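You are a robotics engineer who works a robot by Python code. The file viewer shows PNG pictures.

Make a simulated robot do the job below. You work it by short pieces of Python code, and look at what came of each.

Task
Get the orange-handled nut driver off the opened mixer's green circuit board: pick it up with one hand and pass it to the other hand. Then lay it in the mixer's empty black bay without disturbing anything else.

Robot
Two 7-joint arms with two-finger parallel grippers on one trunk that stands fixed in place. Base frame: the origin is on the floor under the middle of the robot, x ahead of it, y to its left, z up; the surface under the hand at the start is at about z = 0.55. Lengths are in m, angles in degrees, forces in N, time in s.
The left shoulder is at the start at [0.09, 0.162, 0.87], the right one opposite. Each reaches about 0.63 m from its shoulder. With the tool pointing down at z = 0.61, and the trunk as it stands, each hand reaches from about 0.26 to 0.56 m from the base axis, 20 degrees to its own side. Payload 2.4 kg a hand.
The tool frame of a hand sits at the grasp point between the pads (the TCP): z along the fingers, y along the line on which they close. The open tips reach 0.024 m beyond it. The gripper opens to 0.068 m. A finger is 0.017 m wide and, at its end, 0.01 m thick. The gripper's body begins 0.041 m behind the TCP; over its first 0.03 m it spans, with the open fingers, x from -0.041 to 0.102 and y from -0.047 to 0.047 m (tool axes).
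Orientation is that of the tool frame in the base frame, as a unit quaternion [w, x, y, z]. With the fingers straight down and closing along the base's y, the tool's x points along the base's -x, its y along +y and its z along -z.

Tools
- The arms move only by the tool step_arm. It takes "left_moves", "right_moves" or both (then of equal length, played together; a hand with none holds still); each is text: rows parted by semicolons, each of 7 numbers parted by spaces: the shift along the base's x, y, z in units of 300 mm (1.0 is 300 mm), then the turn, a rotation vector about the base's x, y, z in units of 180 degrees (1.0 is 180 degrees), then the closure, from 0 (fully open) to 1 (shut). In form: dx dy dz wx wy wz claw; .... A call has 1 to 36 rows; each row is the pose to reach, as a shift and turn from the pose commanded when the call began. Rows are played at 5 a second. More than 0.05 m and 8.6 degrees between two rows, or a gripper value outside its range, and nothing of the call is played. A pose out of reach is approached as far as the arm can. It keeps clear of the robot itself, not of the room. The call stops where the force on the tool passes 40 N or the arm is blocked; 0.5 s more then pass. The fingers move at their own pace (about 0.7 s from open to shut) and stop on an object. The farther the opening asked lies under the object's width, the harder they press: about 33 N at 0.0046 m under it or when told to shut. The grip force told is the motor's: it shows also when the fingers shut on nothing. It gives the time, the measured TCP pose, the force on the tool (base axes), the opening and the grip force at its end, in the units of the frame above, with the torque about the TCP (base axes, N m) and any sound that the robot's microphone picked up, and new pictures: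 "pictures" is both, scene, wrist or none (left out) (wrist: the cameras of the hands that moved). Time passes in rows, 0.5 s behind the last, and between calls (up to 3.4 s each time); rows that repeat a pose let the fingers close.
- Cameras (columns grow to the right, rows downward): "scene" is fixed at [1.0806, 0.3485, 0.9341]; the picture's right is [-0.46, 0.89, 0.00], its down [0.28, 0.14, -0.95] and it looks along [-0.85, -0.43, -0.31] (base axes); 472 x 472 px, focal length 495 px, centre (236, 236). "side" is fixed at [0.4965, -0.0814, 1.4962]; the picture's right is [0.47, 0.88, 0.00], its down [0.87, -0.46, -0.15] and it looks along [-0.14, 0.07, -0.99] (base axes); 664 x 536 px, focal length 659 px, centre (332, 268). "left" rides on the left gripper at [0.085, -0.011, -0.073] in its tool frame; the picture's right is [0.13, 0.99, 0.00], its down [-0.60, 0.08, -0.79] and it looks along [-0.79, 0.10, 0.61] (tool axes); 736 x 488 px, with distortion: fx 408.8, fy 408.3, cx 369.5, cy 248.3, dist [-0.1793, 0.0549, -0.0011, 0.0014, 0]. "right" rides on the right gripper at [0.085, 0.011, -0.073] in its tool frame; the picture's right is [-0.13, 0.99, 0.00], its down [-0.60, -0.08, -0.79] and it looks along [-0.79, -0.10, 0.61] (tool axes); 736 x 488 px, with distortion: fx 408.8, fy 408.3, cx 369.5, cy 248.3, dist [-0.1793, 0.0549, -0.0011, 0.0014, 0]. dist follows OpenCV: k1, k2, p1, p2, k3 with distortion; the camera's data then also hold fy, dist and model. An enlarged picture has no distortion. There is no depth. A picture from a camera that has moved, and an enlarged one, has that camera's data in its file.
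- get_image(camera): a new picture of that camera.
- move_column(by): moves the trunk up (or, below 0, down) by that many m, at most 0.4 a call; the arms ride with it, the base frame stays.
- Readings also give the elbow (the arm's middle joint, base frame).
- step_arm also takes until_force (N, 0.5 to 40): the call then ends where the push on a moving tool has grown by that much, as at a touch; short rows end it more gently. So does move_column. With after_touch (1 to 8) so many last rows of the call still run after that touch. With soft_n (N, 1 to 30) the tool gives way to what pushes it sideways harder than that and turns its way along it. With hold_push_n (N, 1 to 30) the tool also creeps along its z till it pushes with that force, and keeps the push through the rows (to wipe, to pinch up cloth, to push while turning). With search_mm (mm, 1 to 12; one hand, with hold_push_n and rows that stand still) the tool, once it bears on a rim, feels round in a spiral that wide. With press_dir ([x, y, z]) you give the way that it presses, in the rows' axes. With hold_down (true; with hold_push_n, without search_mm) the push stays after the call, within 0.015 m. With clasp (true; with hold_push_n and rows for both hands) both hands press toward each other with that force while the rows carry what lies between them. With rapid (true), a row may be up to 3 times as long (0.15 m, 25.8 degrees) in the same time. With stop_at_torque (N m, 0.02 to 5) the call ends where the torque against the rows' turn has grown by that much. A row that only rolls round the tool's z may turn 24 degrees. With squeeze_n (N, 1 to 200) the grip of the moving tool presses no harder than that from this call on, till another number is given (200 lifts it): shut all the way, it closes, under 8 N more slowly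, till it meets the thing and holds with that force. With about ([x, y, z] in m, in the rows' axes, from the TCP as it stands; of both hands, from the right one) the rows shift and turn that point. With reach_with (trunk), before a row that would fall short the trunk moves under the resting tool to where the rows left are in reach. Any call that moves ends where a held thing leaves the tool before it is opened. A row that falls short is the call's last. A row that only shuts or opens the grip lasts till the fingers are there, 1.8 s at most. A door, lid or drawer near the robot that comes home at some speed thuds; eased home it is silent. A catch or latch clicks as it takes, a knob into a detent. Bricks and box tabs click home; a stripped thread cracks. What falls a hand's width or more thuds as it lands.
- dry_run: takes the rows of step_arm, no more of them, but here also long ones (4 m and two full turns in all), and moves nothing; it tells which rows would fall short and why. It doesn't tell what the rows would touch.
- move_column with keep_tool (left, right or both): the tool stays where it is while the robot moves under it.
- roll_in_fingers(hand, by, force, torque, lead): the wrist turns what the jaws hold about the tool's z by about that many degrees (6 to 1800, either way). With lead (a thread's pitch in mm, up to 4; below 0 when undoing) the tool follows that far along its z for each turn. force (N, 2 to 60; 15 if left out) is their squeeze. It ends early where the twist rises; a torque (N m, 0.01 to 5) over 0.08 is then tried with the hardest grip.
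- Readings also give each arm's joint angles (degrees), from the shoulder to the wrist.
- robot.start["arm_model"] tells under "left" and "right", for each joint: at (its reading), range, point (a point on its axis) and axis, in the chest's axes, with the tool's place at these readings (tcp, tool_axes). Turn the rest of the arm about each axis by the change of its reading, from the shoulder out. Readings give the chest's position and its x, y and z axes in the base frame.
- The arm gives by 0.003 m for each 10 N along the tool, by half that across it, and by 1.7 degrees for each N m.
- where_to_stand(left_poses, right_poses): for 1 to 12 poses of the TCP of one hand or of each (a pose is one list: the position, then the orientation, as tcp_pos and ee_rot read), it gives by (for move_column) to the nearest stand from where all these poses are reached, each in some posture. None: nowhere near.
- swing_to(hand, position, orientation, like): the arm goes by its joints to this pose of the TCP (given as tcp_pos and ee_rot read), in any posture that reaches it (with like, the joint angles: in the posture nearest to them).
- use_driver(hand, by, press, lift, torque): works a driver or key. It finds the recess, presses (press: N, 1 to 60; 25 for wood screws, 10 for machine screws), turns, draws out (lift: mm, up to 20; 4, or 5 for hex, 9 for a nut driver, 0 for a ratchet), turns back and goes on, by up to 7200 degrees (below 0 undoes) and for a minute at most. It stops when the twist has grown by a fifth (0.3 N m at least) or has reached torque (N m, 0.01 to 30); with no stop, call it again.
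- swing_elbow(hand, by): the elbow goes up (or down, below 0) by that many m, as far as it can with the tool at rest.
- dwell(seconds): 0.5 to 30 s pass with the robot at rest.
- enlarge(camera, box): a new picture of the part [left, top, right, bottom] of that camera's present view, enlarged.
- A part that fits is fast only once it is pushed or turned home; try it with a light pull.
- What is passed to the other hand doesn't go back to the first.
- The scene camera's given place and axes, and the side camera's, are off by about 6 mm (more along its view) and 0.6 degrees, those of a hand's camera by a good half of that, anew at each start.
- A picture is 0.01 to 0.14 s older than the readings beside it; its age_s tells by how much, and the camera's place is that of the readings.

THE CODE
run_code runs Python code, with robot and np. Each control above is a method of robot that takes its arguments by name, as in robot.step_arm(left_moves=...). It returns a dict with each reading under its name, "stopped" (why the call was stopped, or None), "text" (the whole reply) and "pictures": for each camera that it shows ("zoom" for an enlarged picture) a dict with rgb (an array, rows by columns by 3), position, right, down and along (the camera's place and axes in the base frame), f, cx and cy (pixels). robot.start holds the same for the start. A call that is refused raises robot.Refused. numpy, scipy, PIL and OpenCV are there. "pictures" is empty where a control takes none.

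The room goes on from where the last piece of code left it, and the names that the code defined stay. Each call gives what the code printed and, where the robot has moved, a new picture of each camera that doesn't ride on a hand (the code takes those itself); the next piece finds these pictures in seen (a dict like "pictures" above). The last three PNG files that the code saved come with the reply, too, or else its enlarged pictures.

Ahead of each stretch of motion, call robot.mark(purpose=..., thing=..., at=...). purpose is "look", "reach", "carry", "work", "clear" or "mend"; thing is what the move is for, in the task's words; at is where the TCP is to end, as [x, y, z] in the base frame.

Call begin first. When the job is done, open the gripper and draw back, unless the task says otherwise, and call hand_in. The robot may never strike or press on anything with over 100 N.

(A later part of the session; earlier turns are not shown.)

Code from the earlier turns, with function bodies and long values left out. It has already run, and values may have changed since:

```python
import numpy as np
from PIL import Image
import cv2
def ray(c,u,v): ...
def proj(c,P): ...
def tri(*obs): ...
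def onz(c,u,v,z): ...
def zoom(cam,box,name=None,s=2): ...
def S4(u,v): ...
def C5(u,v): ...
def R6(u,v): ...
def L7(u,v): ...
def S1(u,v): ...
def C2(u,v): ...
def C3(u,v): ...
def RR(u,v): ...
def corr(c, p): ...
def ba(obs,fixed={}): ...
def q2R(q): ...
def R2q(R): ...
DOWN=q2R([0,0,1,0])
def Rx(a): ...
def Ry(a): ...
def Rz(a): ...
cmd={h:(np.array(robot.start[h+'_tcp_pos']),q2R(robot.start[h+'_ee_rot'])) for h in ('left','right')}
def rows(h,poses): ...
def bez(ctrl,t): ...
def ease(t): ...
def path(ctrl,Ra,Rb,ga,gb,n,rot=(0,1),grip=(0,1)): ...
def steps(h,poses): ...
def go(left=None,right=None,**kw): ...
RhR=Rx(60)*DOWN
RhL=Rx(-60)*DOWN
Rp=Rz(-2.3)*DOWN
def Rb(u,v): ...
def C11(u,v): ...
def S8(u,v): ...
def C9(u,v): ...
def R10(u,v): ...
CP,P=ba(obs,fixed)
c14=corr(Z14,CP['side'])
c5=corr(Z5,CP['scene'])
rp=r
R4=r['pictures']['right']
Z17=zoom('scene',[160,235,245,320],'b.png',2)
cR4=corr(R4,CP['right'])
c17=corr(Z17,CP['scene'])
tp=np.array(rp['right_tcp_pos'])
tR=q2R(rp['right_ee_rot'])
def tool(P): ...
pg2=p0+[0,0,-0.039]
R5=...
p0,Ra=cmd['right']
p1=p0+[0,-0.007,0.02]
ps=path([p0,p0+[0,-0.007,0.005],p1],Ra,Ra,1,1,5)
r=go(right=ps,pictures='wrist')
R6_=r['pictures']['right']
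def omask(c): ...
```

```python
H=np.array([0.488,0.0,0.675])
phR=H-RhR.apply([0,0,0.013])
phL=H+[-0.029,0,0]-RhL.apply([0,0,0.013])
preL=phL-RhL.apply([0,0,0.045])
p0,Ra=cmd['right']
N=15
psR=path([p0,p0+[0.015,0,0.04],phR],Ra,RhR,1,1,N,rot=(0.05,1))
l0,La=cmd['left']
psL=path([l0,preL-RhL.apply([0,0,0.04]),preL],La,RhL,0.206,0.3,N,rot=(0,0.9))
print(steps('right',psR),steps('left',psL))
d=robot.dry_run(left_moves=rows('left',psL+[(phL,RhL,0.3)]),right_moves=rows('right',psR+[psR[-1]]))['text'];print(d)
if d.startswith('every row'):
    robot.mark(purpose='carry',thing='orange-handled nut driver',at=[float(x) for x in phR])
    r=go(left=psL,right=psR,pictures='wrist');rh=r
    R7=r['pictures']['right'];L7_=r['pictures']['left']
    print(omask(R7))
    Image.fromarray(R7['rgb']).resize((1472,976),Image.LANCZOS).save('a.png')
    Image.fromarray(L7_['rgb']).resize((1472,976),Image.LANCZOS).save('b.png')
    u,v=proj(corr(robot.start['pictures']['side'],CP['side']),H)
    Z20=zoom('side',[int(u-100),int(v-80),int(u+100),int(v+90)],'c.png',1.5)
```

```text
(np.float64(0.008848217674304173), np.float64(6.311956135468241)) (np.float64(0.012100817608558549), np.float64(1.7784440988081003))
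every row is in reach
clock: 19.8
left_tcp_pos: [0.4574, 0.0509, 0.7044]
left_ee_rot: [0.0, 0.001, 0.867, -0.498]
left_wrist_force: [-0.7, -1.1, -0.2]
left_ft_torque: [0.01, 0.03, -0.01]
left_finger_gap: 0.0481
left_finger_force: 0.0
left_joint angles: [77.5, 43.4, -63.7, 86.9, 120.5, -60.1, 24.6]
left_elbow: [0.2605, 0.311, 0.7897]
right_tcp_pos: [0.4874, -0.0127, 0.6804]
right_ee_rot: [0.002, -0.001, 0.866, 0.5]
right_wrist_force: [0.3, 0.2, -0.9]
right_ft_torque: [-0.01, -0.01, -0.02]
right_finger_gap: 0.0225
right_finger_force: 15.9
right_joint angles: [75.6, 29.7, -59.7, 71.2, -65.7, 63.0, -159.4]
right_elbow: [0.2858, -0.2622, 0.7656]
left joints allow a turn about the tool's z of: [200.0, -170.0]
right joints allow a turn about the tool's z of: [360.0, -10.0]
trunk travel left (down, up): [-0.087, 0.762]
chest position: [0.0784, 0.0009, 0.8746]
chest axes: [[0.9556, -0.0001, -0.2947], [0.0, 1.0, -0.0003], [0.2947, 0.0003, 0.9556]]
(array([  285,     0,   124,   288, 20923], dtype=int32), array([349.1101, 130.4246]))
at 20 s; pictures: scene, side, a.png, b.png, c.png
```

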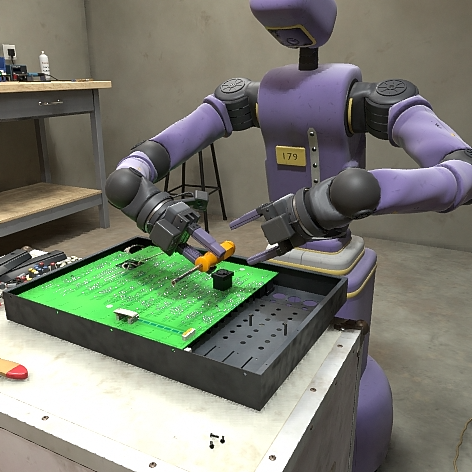

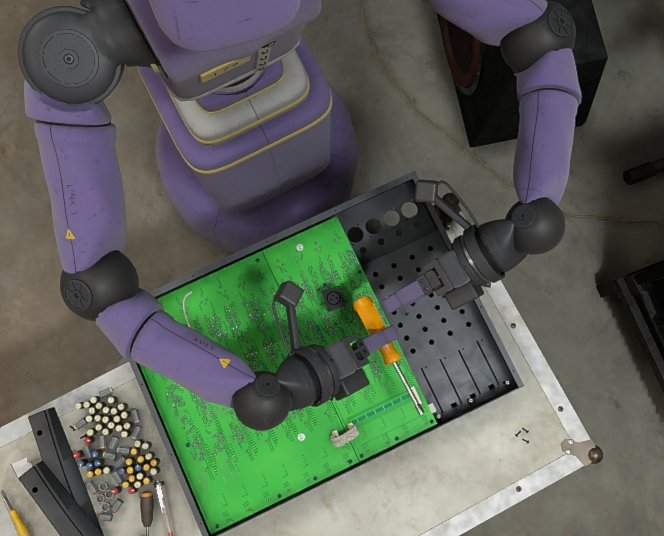

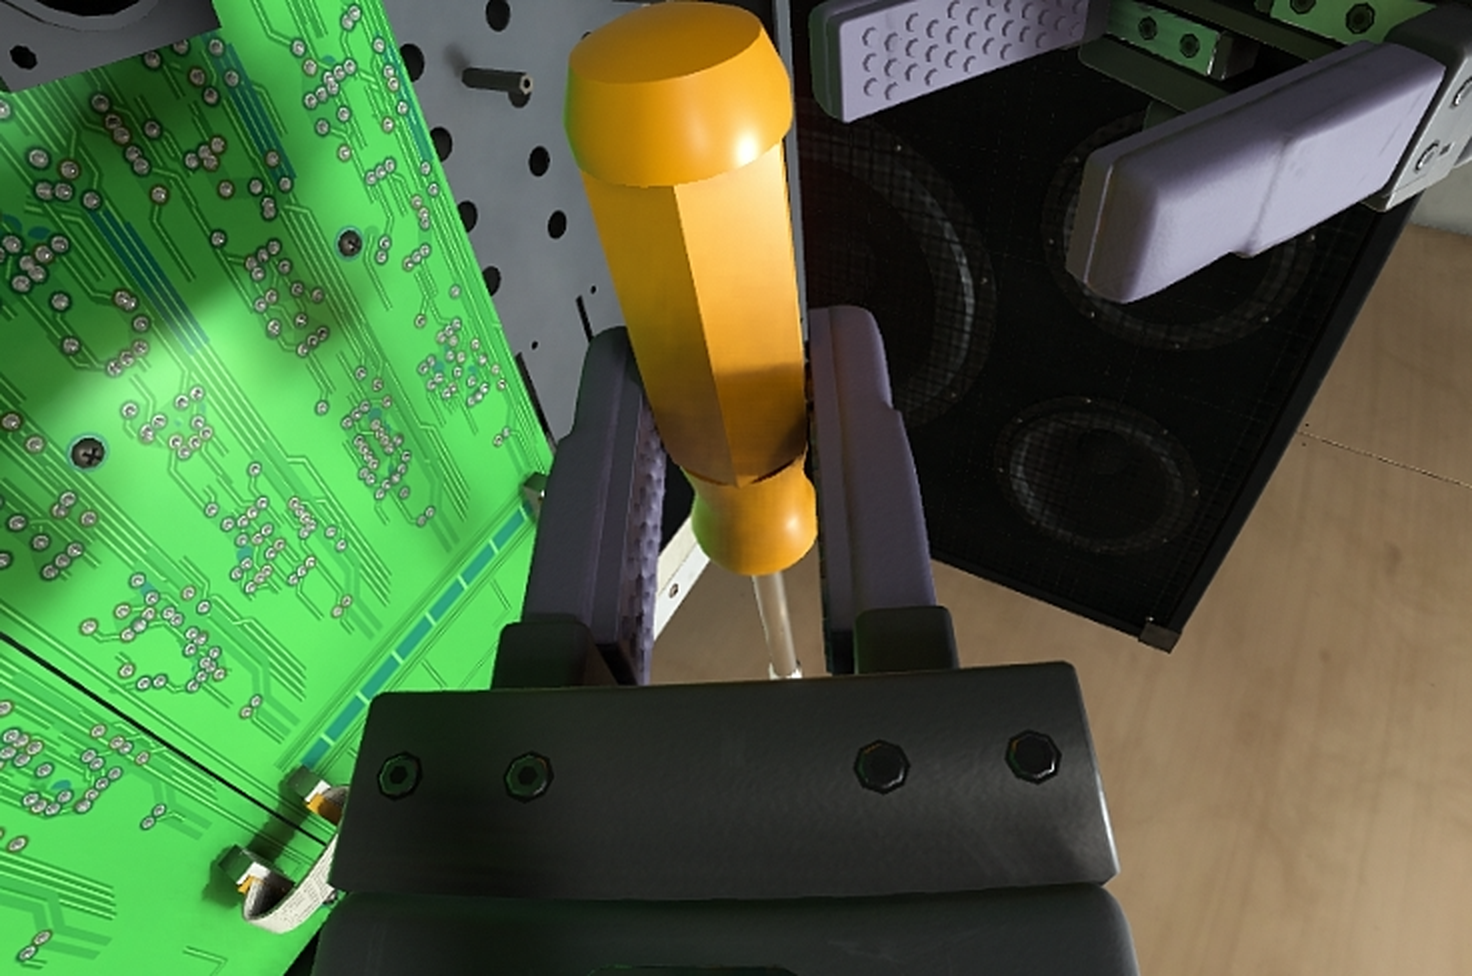

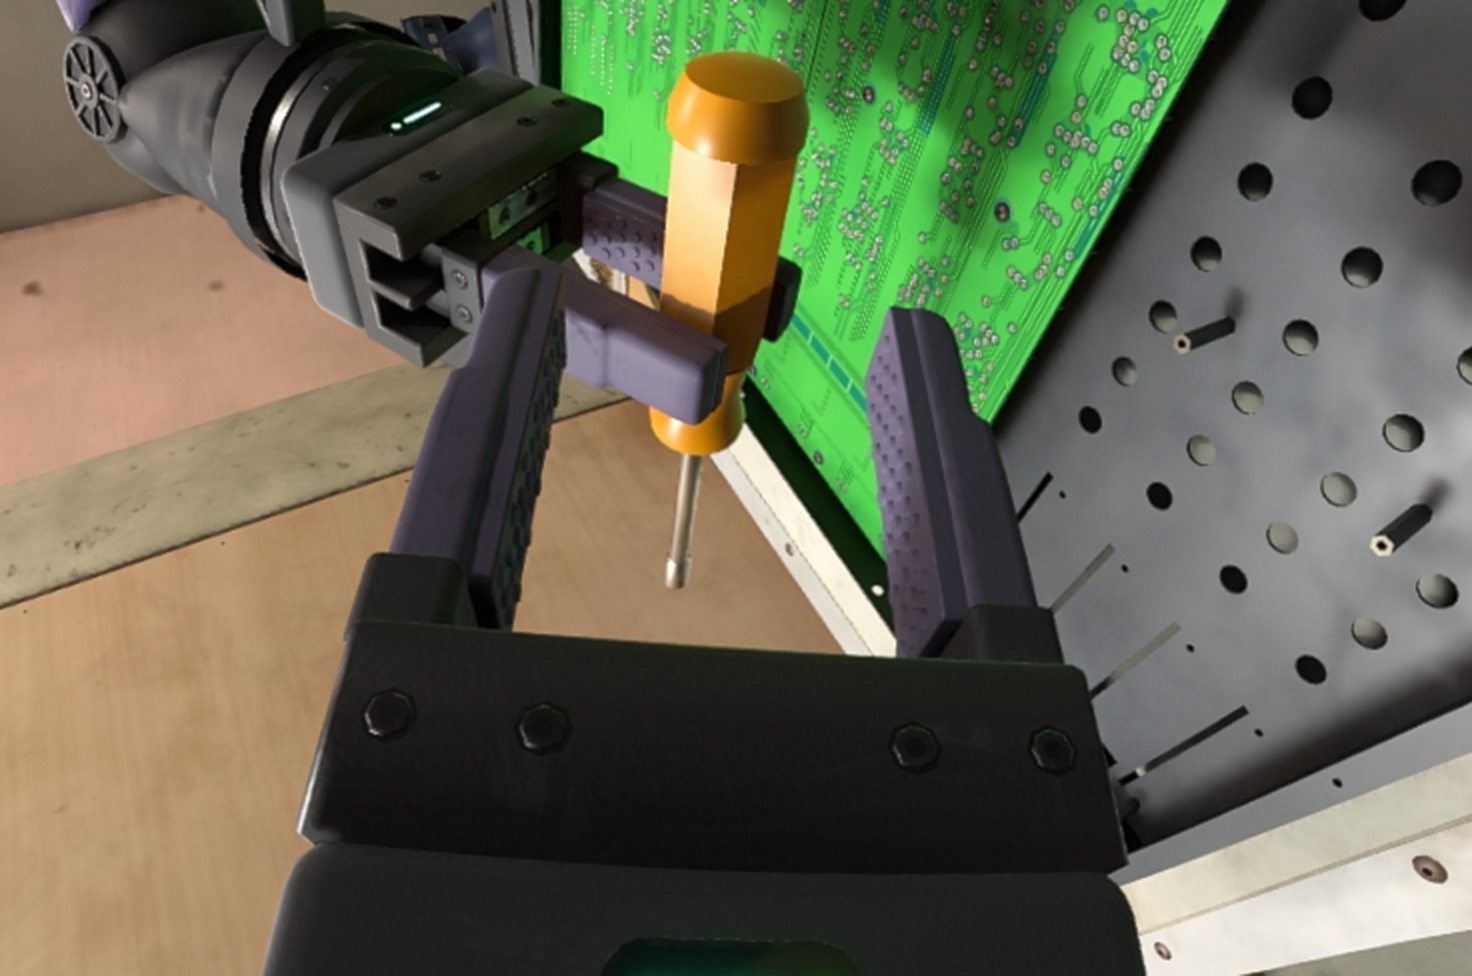

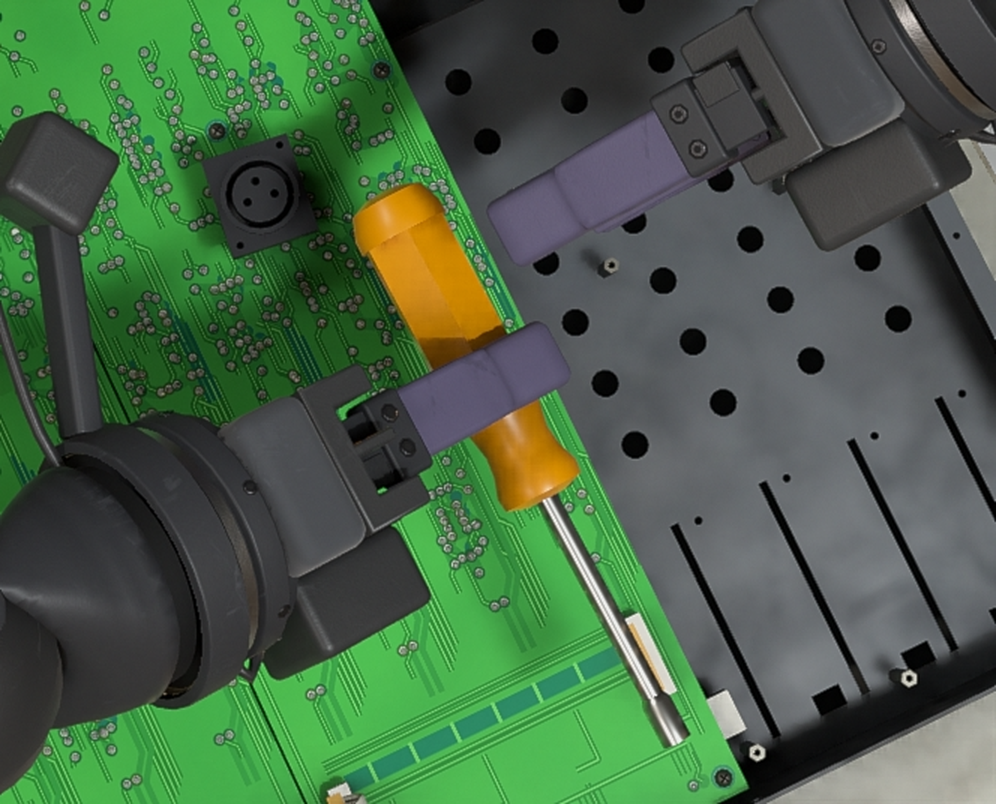

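```python
cR7=corr(R7,CP['right']);cL7=corr(L7_,CP['left']);c20=corr(Z20,CP['side'])
tp=np.array(rh['left_tcp_pos']);tR=q2R(rh['left_ee_rot'])
for nm,X in {'butt':tri((cR7,667/2,42/2),(cL7,743/2,77/2)),'tip':tri((cL7,675/2,583/2),(c20,677/1.5,741/1.5)),
 'lowfinger front':tri((cR7,843/2,123/2),(cL7,866/2,380/2)),'upfinger front':tri((cR7,1068/2,268/2),(cL7,568/2,345/2)),'upfinger back':tri((cR7,1086/2,156/2),(cL7,564/2,271/2)),
 'post1':tri((cR7,527/2,84/2),(cL7,1182/2,343/2),(c20,611/1.5,265/1.5)),'post2':tri((cL7,1382/2,545/2),(c5,666/2,464/2)),'screwA':tri((cR7,349/2,243/2),(cL7,1003/2,211/2))}.items():
    print(nm,X,tool(X[0]))
Hm=np.array(rh['right_tcp_pos'])+q2R(rh['right_ee_rot']).apply([0,0,0.013]);print(Hm,tool(Hm))
for s in (-1,1): print(proj(cL7,tp+tR.apply([0.0085,s*0.024,0.024]))*2)
```

```text
butt (array([ 0.4319, -0.0056,  0.6754]), array([0.0003, 0.0003])) [ 0.0254 -0.0035  0.0634]
tip (array([ 0.5904, -0.0038,  0.6771]), array([0.0001, 0.0001])) [-0.1331 -0.0037  0.0608]
lowfinger front (array([0.4644, 0.0393, 0.672 ]), array([0., 0.])) [-0.007   0.0222  0.0263]
upfinger front (array([0.4629, 0.0141, 0.7146]), array([0.0007, 0.0007])) [-0.0055 -0.0273  0.0267]
upfinger back (array([0.4479, 0.0138, 0.7144]), array([0.001, 0.001])) [ 0.0094 -0.0274  0.027 ]
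post1 (array([0.4729, 0.0519, 0.5896]), array([0.0005, 0.0013, 0.0009])) [-0.0154  0.0997  0.057 ]
post2 (array([0.4758, 0.1102, 0.5861]), array([0.0009, 0.0009])) [-0.0182  0.1321  0.0084]
screwA (array([ 0.4749, -0.0051,  0.5931]), array([0.0005, 0.0005])) [-0.0175  0.068   0.1044]
[ 0.4874 -0.0014  0.6739] [-0.0301  0.      0.0605]
[589.476  286.9436]
[903.6456 320.0171]
at 20 s; pictures: none, as the robot has not moved
```

```python
l0,La=cmd['left']
pl=l0+La.apply([-0.002,-0.0005,0.047])
robot.mark(purpose='reach',thing='orange-handled nut driver',at=[float(x) for x in pl])
ps=path([l0,pl],La,La,0.3,0.42,6)+[(pl,La,1.0)]
r=go(left=ps,squeeze_n=20,pictures='wrist');rl=r
L8=r['pictures']['left'];R8=robot.get_image(camera='right')['pictures']['right']
Image.fromarray(R8['rgb']).resize((1472,976),Image.LANCZOS).save('a.png')
Image.fromarray(L8['rgb']).resize((1472,976),Image.LANCZOS).save('b.png')
Z21=zoom('scene',[160,205,270,300],'c.png',2)
```

```text
clock: 22.7
left_tcp_pos: [0.4587, 0.0092, 0.6814]
left_ee_rot: [0.0, -0.001, 0.866, -0.5]
left_wrist_force: [-1.3, 0.4, 0.0]
left_ft_torque: [0.04, 0.04, -0.03]
left_finger_gap: 0.0239
left_finger_force: 18.9
left_joint angles: [77.3, 36.7, -68.1, 84.3, 117.8, -54.2, 25.4]
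left_elbow: [0.2744, 0.2855, 0.7747]
right_tcp_pos: [0.4887, -0.0135, 0.6808]
right_ee_rot: [0.001, 0.0, 0.866, 0.5]
right_wrist_force: [1.5, 0.7, 2.3]
right_ft_torque: [0.01, 0.06, -0.01]
right_finger_gap: 0.0225
right_finger_force: 15.9
right_joint angles: [75.7, 29.8, -59.6, 71.3, -65.7, 63.0, -159.1]
right_elbow: [0.2858, -0.2622, 0.7656]
left joints allow a turn about the tool's z of: [200.0, -170.0]
trunk travel left (down, up): [-0.087, 0.762]
chest position: [0.0786, 0.0007, 0.8743]
chest axes: [[0.9555, 0.0, -0.295], [0.0, 1.0, -0.0001], [0.295, 0.0001, 0.9555]]
at 23 s; pictures: scene, side, a.png, b.png, c.png
```

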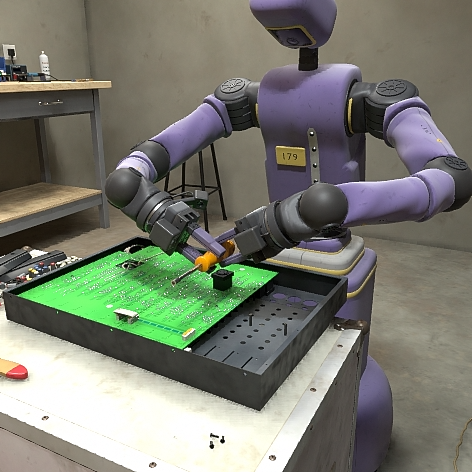

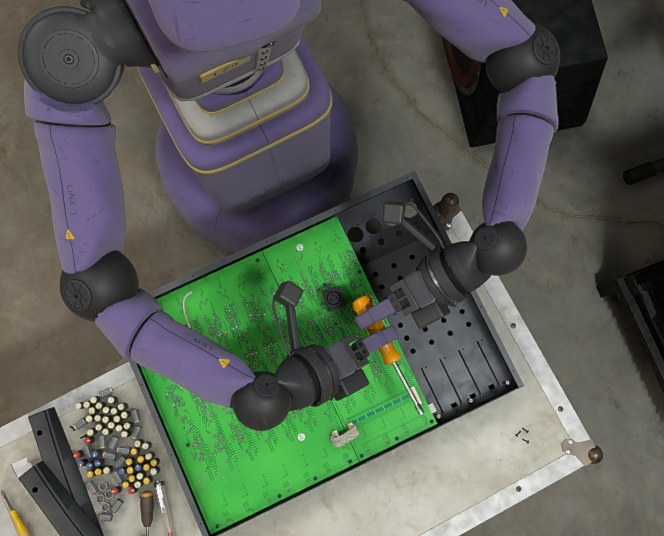

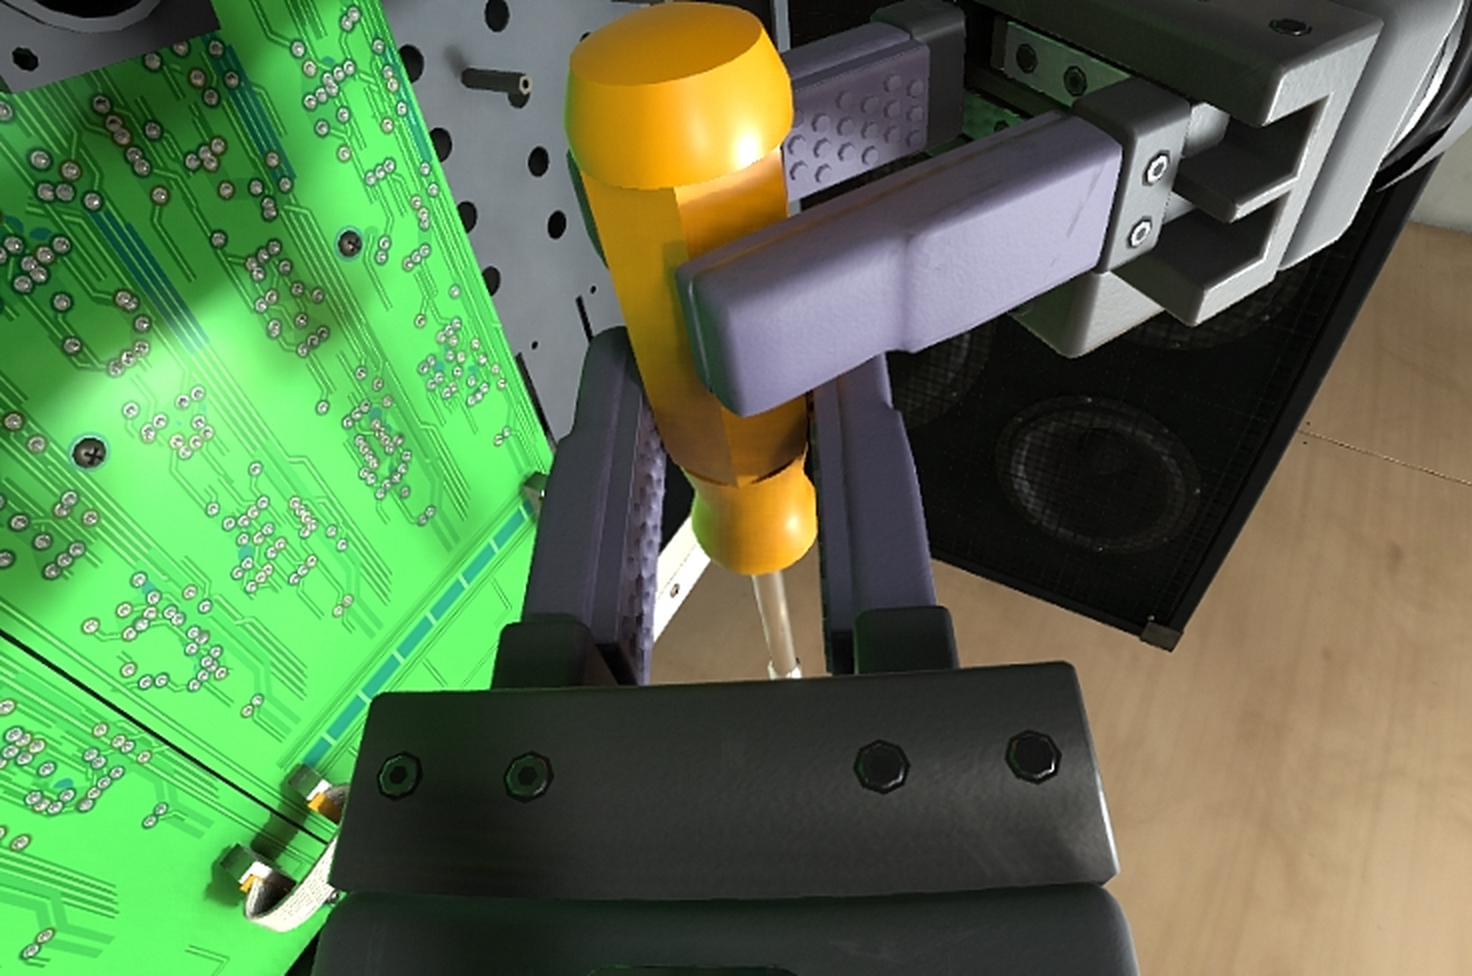

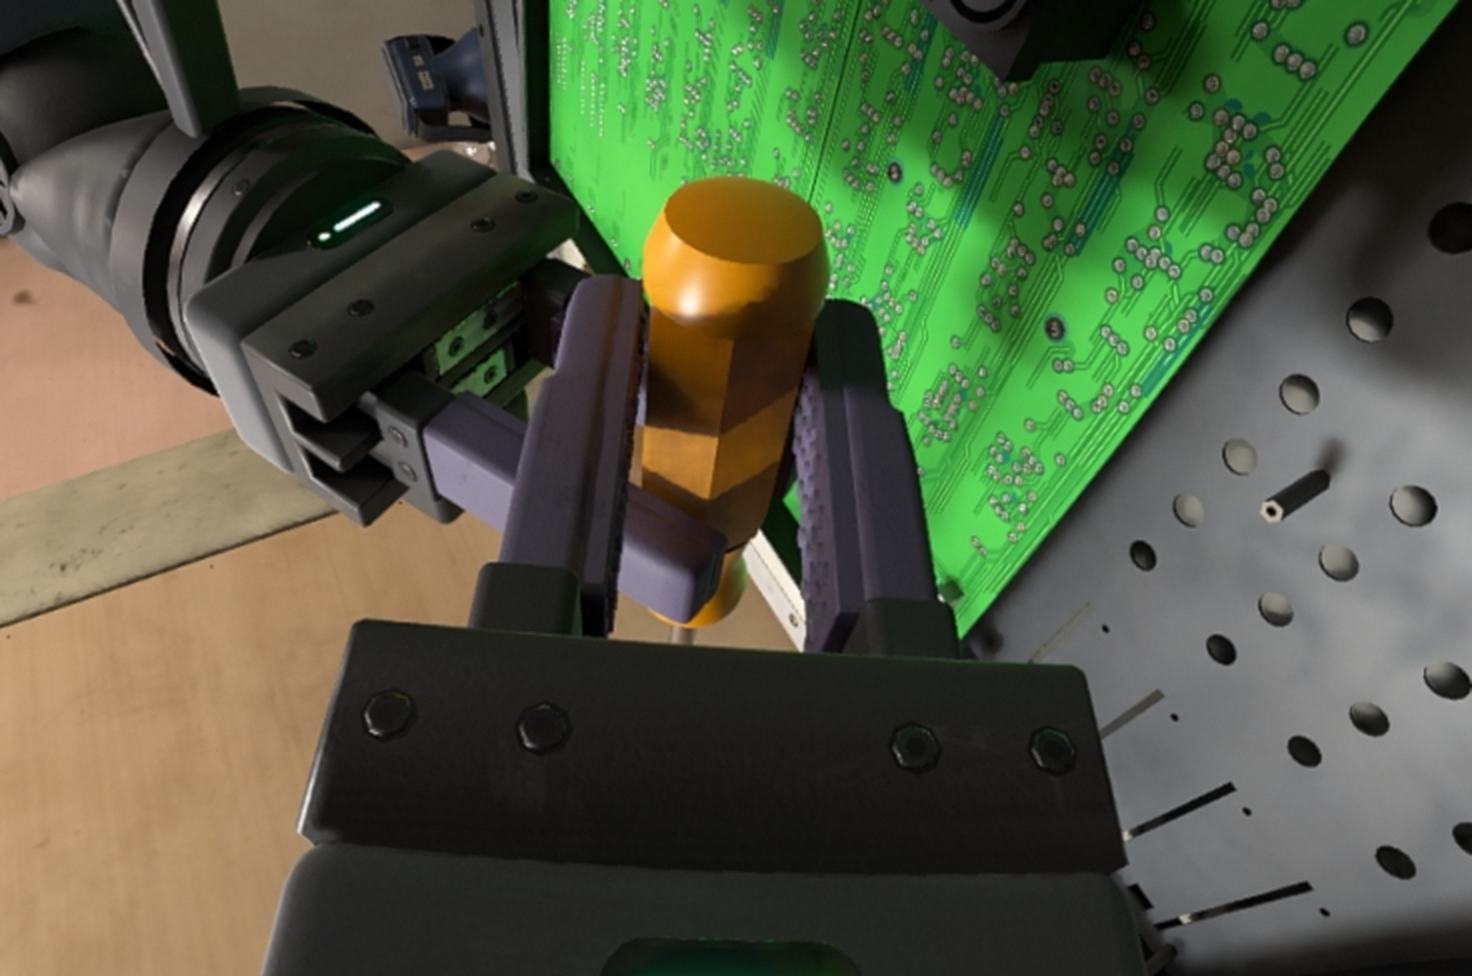

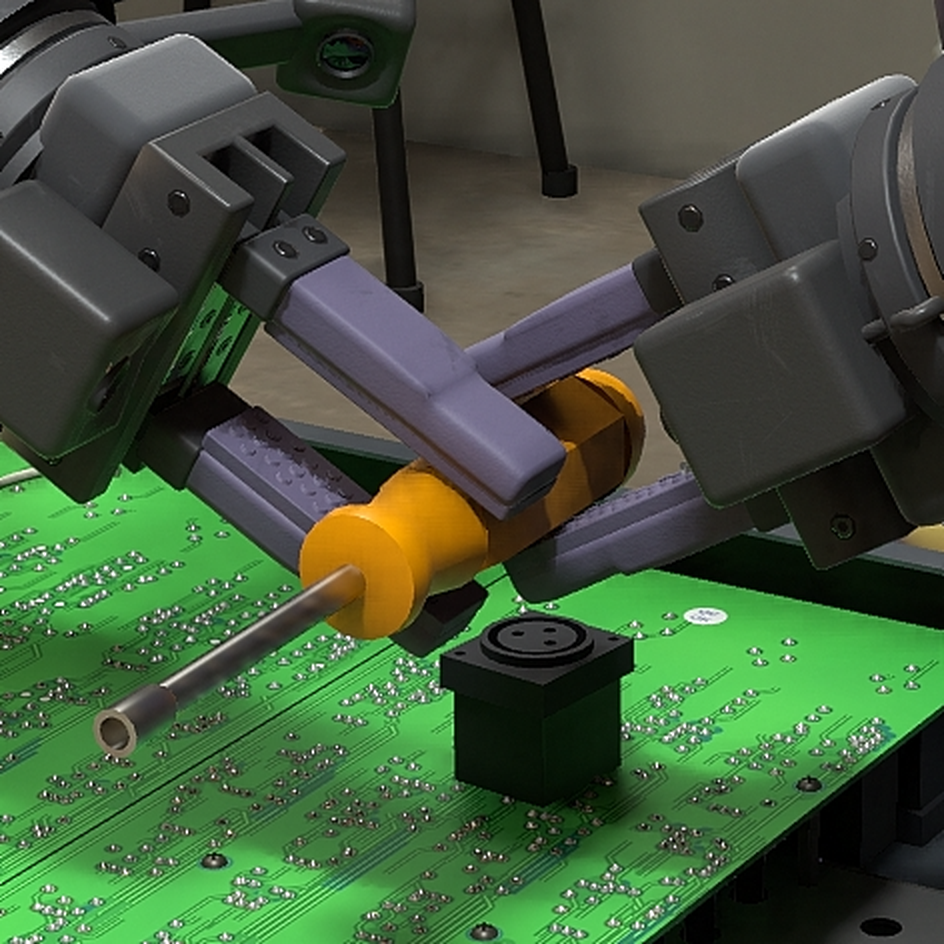

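```python
p0,Ra=cmd['right']
pend=np.array([0.465,-0.125,0.755])
robot.mark(purpose='clear',thing='orange-handled nut driver',at=[float(x) for x in pend])
ps=[(p0,Ra,0.35)]+path([p0,p0-Ra.apply([0,0,0.08]),pend],Ra,Rx(45)*DOWN,0.35,0.0,9,rot=(0.3,1),grip=(0.2,1))
print(steps('right',ps))
r=go(right=ps)
L9=robot.get_image(camera='left')['pictures']['left'];rl2=r
print(omask(L8),omask(L9))
Image.fromarray(L9['rgb']).resize((1472,976),Image.LANCZOS).save('b.png')
Z22=zoom('scene',[160,205,270,300],'c.png',2)
```

```text
(np.float64(0.022953487183741277), np.float64(3.4973424996100664))
clock: 26.0
left_tcp_pos: [0.459, 0.0089, 0.6819]
left_ee_rot: [0.0, -0.001, 0.866, -0.5]
left_wrist_force: [0.6, 0.0, 0.4]
left_ft_torque: [0.02, 0.02, -0.05]
left_finger_gap: 0.0239
left_finger_force: 18.1
left_joint angles: [77.3, 36.7, -68.0, 84.2, 117.8, -54.2, 25.4]
left_elbow: [0.2744, 0.2855, 0.7747]
right_tcp_pos: [0.4638, -0.1271, 0.7544]
right_ee_rot: [0.0, 0.002, 0.924, 0.382]
right_wrist_force: [0.3, -0.2, 0.1]
right_ft_torque: [0.0, 0.0, 0.02]
right_finger_gap: 0.0664
right_finger_force: 0.1
right_joint angles: [87.0, 49.1, -57.7, 84.5, -66.7, 80.9, -147.8]
right_elbow: [0.2611, -0.3305, 0.8225]
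right joints allow a turn about the tool's z of: [350.0, -20.0]
trunk travel left (down, up): [-0.087, 0.762]
chest position: [0.0783, -0.0007, 0.874]
chest axes: [[0.9555, 0.0002, -0.2949], [0.0, 1.0, 0.0005], [0.2949, -0.0005, 0.9555]]
(array([  319,    89,    91,   177, 10116], dtype=int32), array([360.7976, 168.9223])) (array([  317,    89,    93,   226, 12936], dtype=int32), array([356.2679, 194.3207]))
at 26 s; pictures: scene, side, b.png, c.png
```

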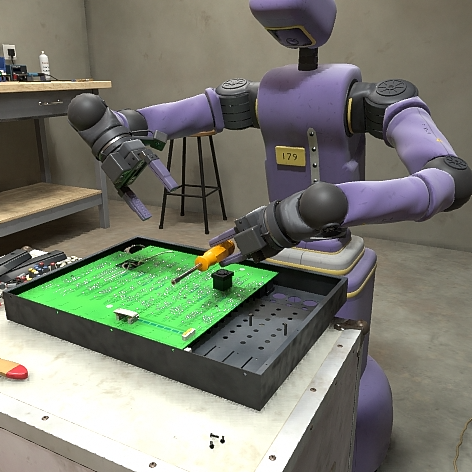

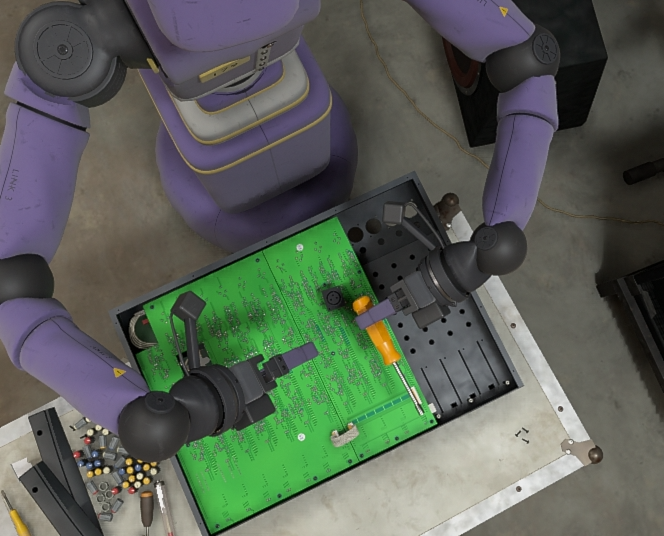

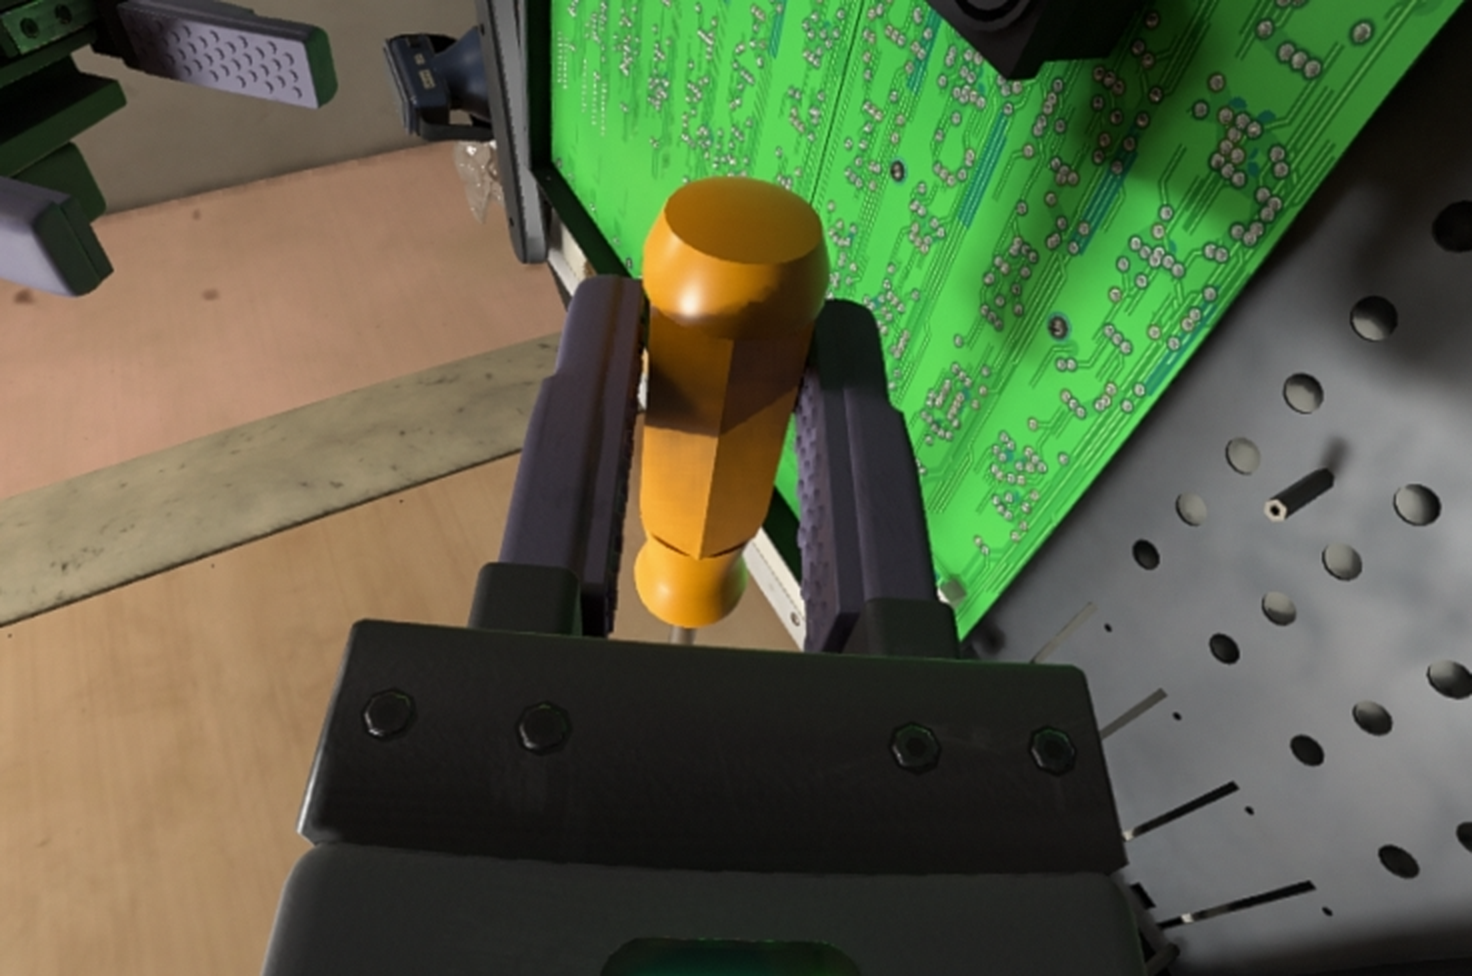

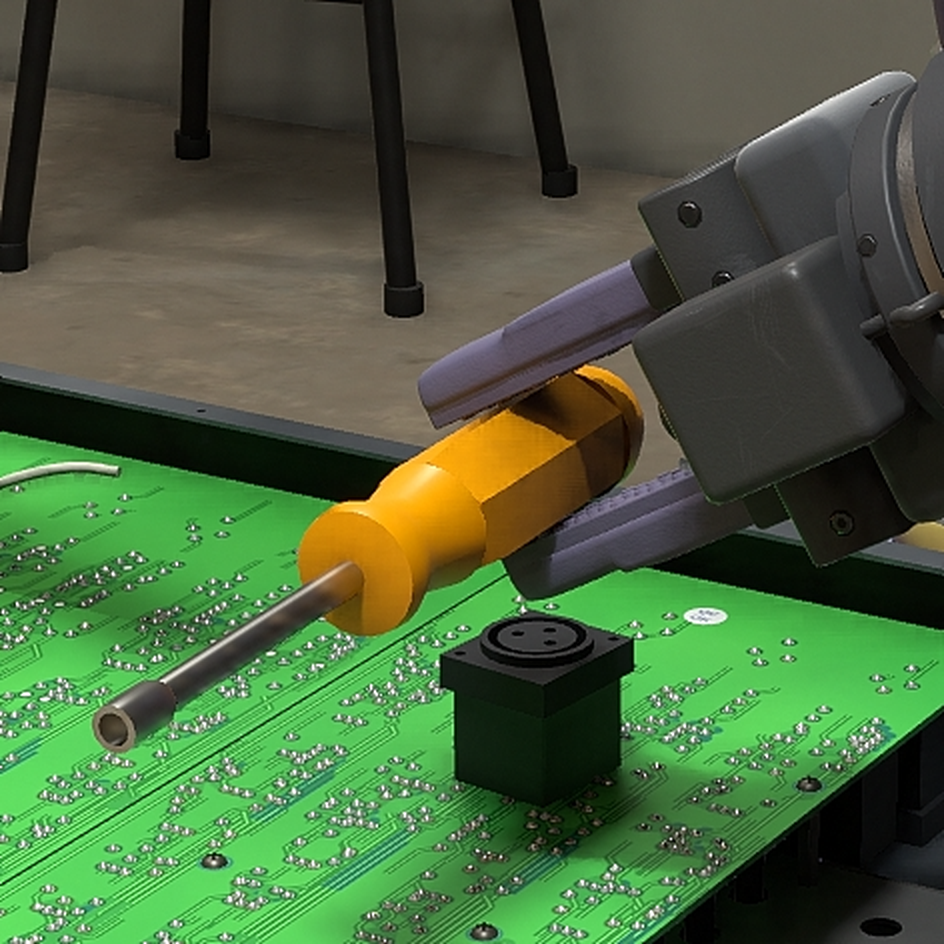

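```python
l0,La=cmd['left']
pp_=np.array([0.447,0.0835,0.593])
prep=pp_+[0,0,0.012]
ps=path([l0,[0.452,0.07,0.685],prep+[0,0,0.07],prep],La,Rp,1,1,17,rot=(0,0.8))
print(steps('left',ps))
d=robot.dry_run(left_moves=rows('left',ps+[(pp_-[0,0,0.004],Rp,1)]))['text'];print(d)
if d.startswith('every row'):
    robot.mark(purpose='carry',thing='orange-handled nut driver',at=[float(x) for x in pp_])
    r=go(left=ps,pictures='wrist');rq=r
    L10=r['pictures']['left']
    print(omask(L10))
    Image.fromarray(L10['rgb']).resize((1472,976),Image.LANCZOS).save('b.png')
    Z23=zoom('scene',[180,265,330,385],'c.png',2)
```

```text
(np.float64(0.011595508379586372), np.float64(6.597231886722568))
every row is in reach
clock: 29.7
left_tcp_pos: [0.4451, 0.0822, 0.6066]
left_ee_rot: [0.0, 0.02, 1.0, 0.001]
left_wrist_force: [0.2, 0.2, 0.8]
left_ft_torque: [-0.02, 0.03, 0.03]
left_finger_gap: 0.0239
left_finger_force: 18.4
left_joint angles: [95.4, 28.8, -95.7, 86.8, 80.2, -78.3, 57.3]
left_elbow: [0.3075, 0.2569, 0.8243]
right_tcp_pos: [0.4638, -0.1273, 0.7544]
right_ee_rot: [0.0, 0.002, 0.924, 0.382]
right_wrist_force: [-1.4, -0.5, -1.5]
right_ft_torque: [0.03, 0.02, 0.01]
right_finger_gap: 0.0664
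right_finger_force: 0.1
right_joint angles: [86.9, 49.1, -57.8, 84.5, -66.8, 80.9, -148.0]
right_elbow: [0.259, -0.3259, 0.8253]
left joints allow a turn about the tool's z of: [220.0, -120.0]
trunk travel left (down, up): [-0.087, 0.762]
chest position: [0.0771, -0.001, 0.8738]
chest axes: [[0.9557, 0.0002, -0.2942], [0.0, 1.0, 0.0007], [0.2942, -0.0007, 0.9557]]
(array([  318,    88,    95,   227, 15311], dtype=int32), array([360.216 , 190.0819]))
at 30 s; pictures: scene, side, b.png, c.png
```

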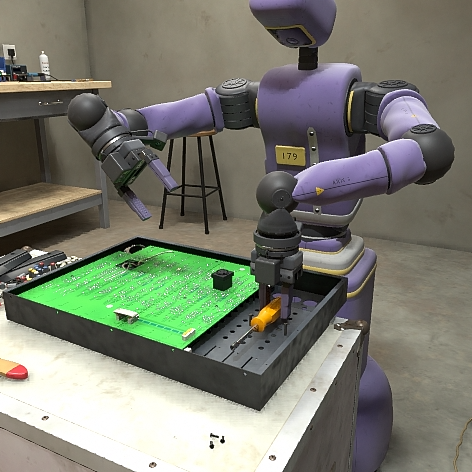

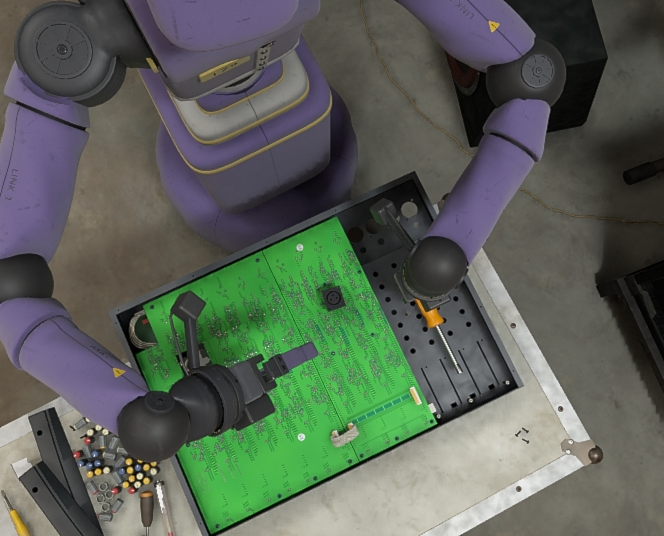

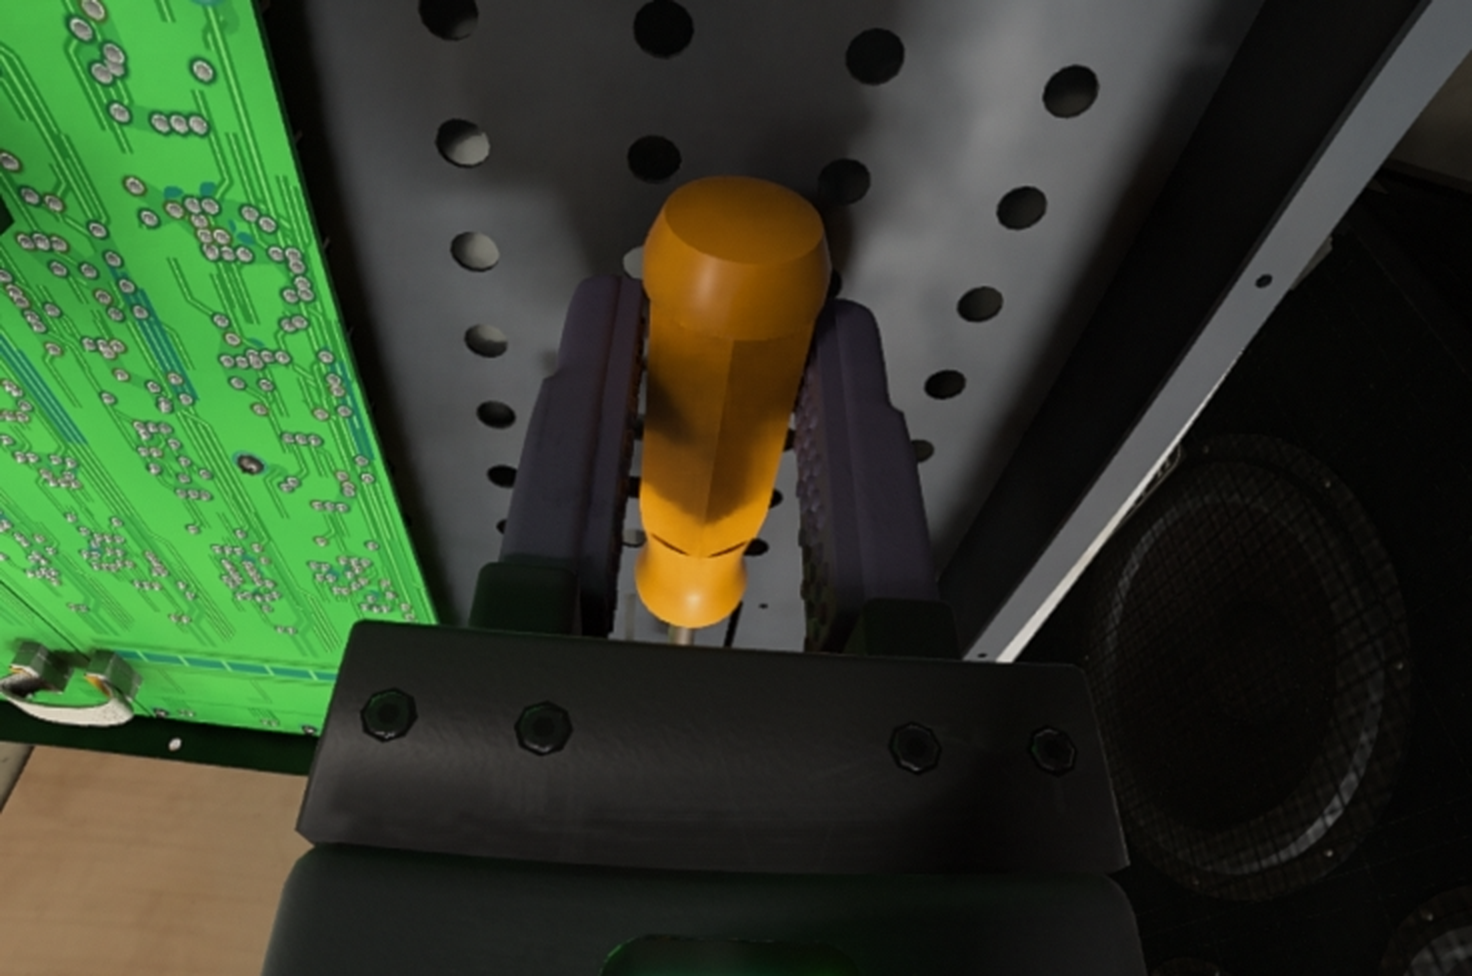

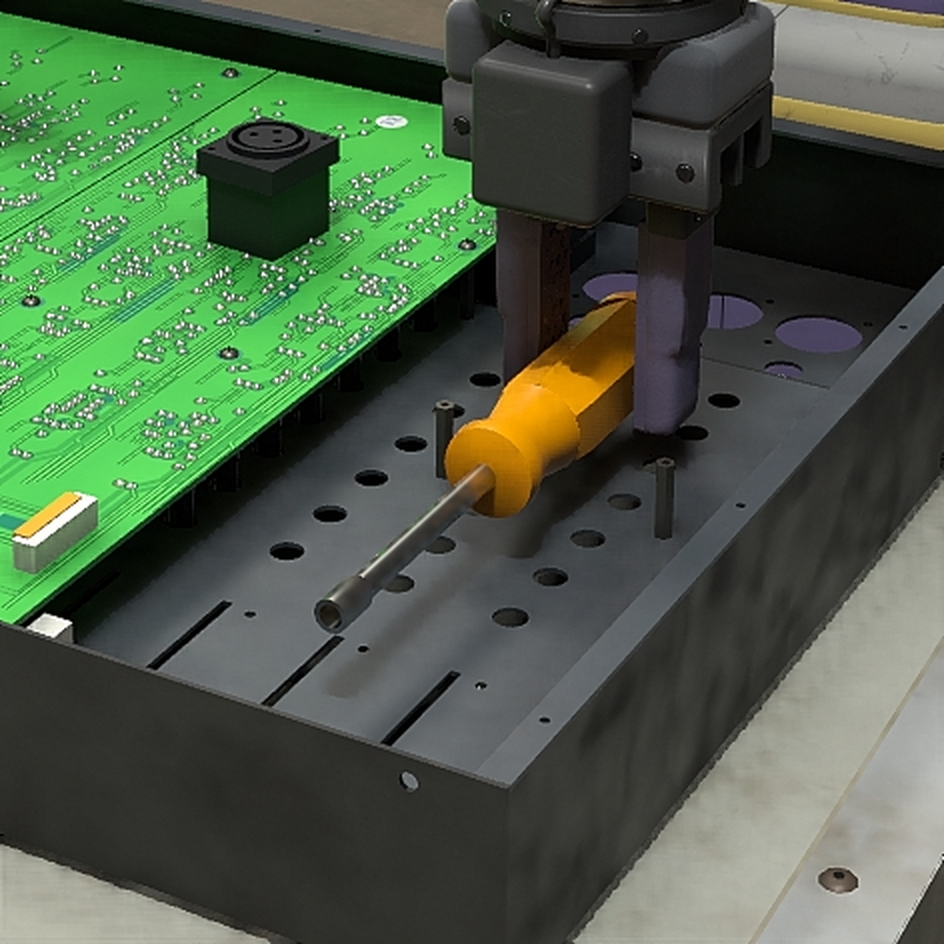

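```python
l0,La=cmd['left']
robot.mark(purpose='carry',thing='orange-handled nut driver',at=[float(x) for x in pp_])
ps=[(l0-[0,0,d],La,1) for d in (0.004,0.008,0.011,0.013,0.015,0.017,0.019)]
r=go(left=ps,until_force=3,pictures='wrist')
L11=r['pictures']['left'];print(omask(L11))
Z24=zoom('scene',[215,290,305,365],'c.png',2)
```

```text
clock: 31.0
left_tcp_pos: [0.445, 0.0836, 0.5965]
left_ee_rot: [0.0, 0.02, 1.0, 0.001]
left_wrist_force: [-0.5, 0.7, 0.8]
left_ft_torque: [0.0, -0.02, -0.02]
left_finger_gap: 0.0239
left_finger_force: 18.4
left_joint angles: [94.1, 28.3, -96.0, 85.5, 79.3, -77.2, 56.7]
left_elbow: [0.3083, 0.2533, 0.8174]
right_tcp_pos: [0.4638, -0.1273, 0.7544]
right_ee_rot: [0.0, 0.002, 0.924, 0.382]
right_wrist_force: [-0.5, 0.5, -0.2]
right_ft_torque: [0.02, 0.01, 0.0]
right_finger_gap: 0.0664
right_finger_force: 0.2
right_joint angles: [86.9, 49.1, -57.8, 84.5, -66.8, 80.9, -148.0]
right_elbow: [0.259, -0.3259, 0.8253]
left joints allow a turn about the tool's z of: [220.0, -120.0]
trunk travel left (down, up): [-0.088, 0.762]
chest position: [0.0771, -0.001, 0.8738]
chest axes: [[0.9558, 0.0002, -0.2942], [0.0, 1.0, 0.0008], [0.2942, -0.0007, 0.9558]]
stopped in row 4 (left hand): the force on the tool changed by as much as was asked; the commanded pose now lies on the row's line, as far along as the tool got
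(array([  317,    88,    96,   226, 15353], dtype=int32), array([360.0724, 190.0079]))
at 31 s; pictures: scene, side, c.png
```

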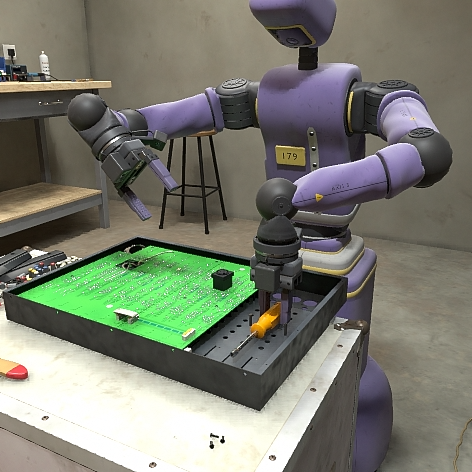

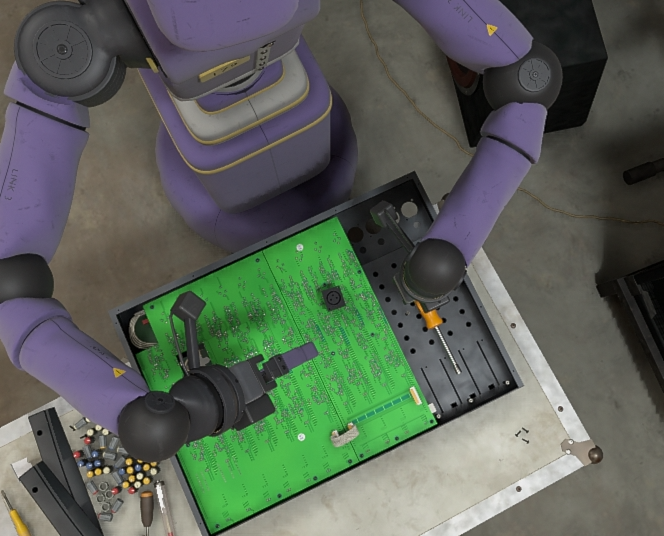

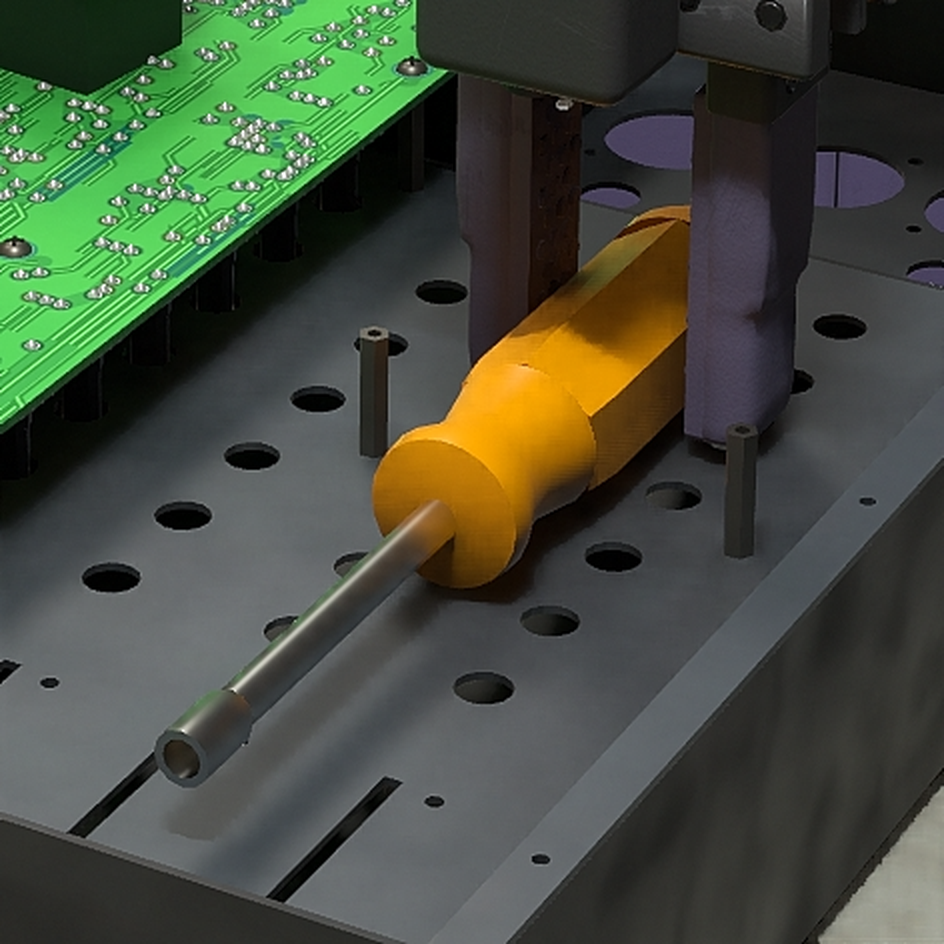

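```python
Z25=zoom('side',[390,285,500,385],'a.png',1.5)
Image.fromarray(L11['rgb']).resize((1472,976),Image.LANCZOS).save('b.png')
```

```text
at 31 s; pictures: a.png, b.png
```

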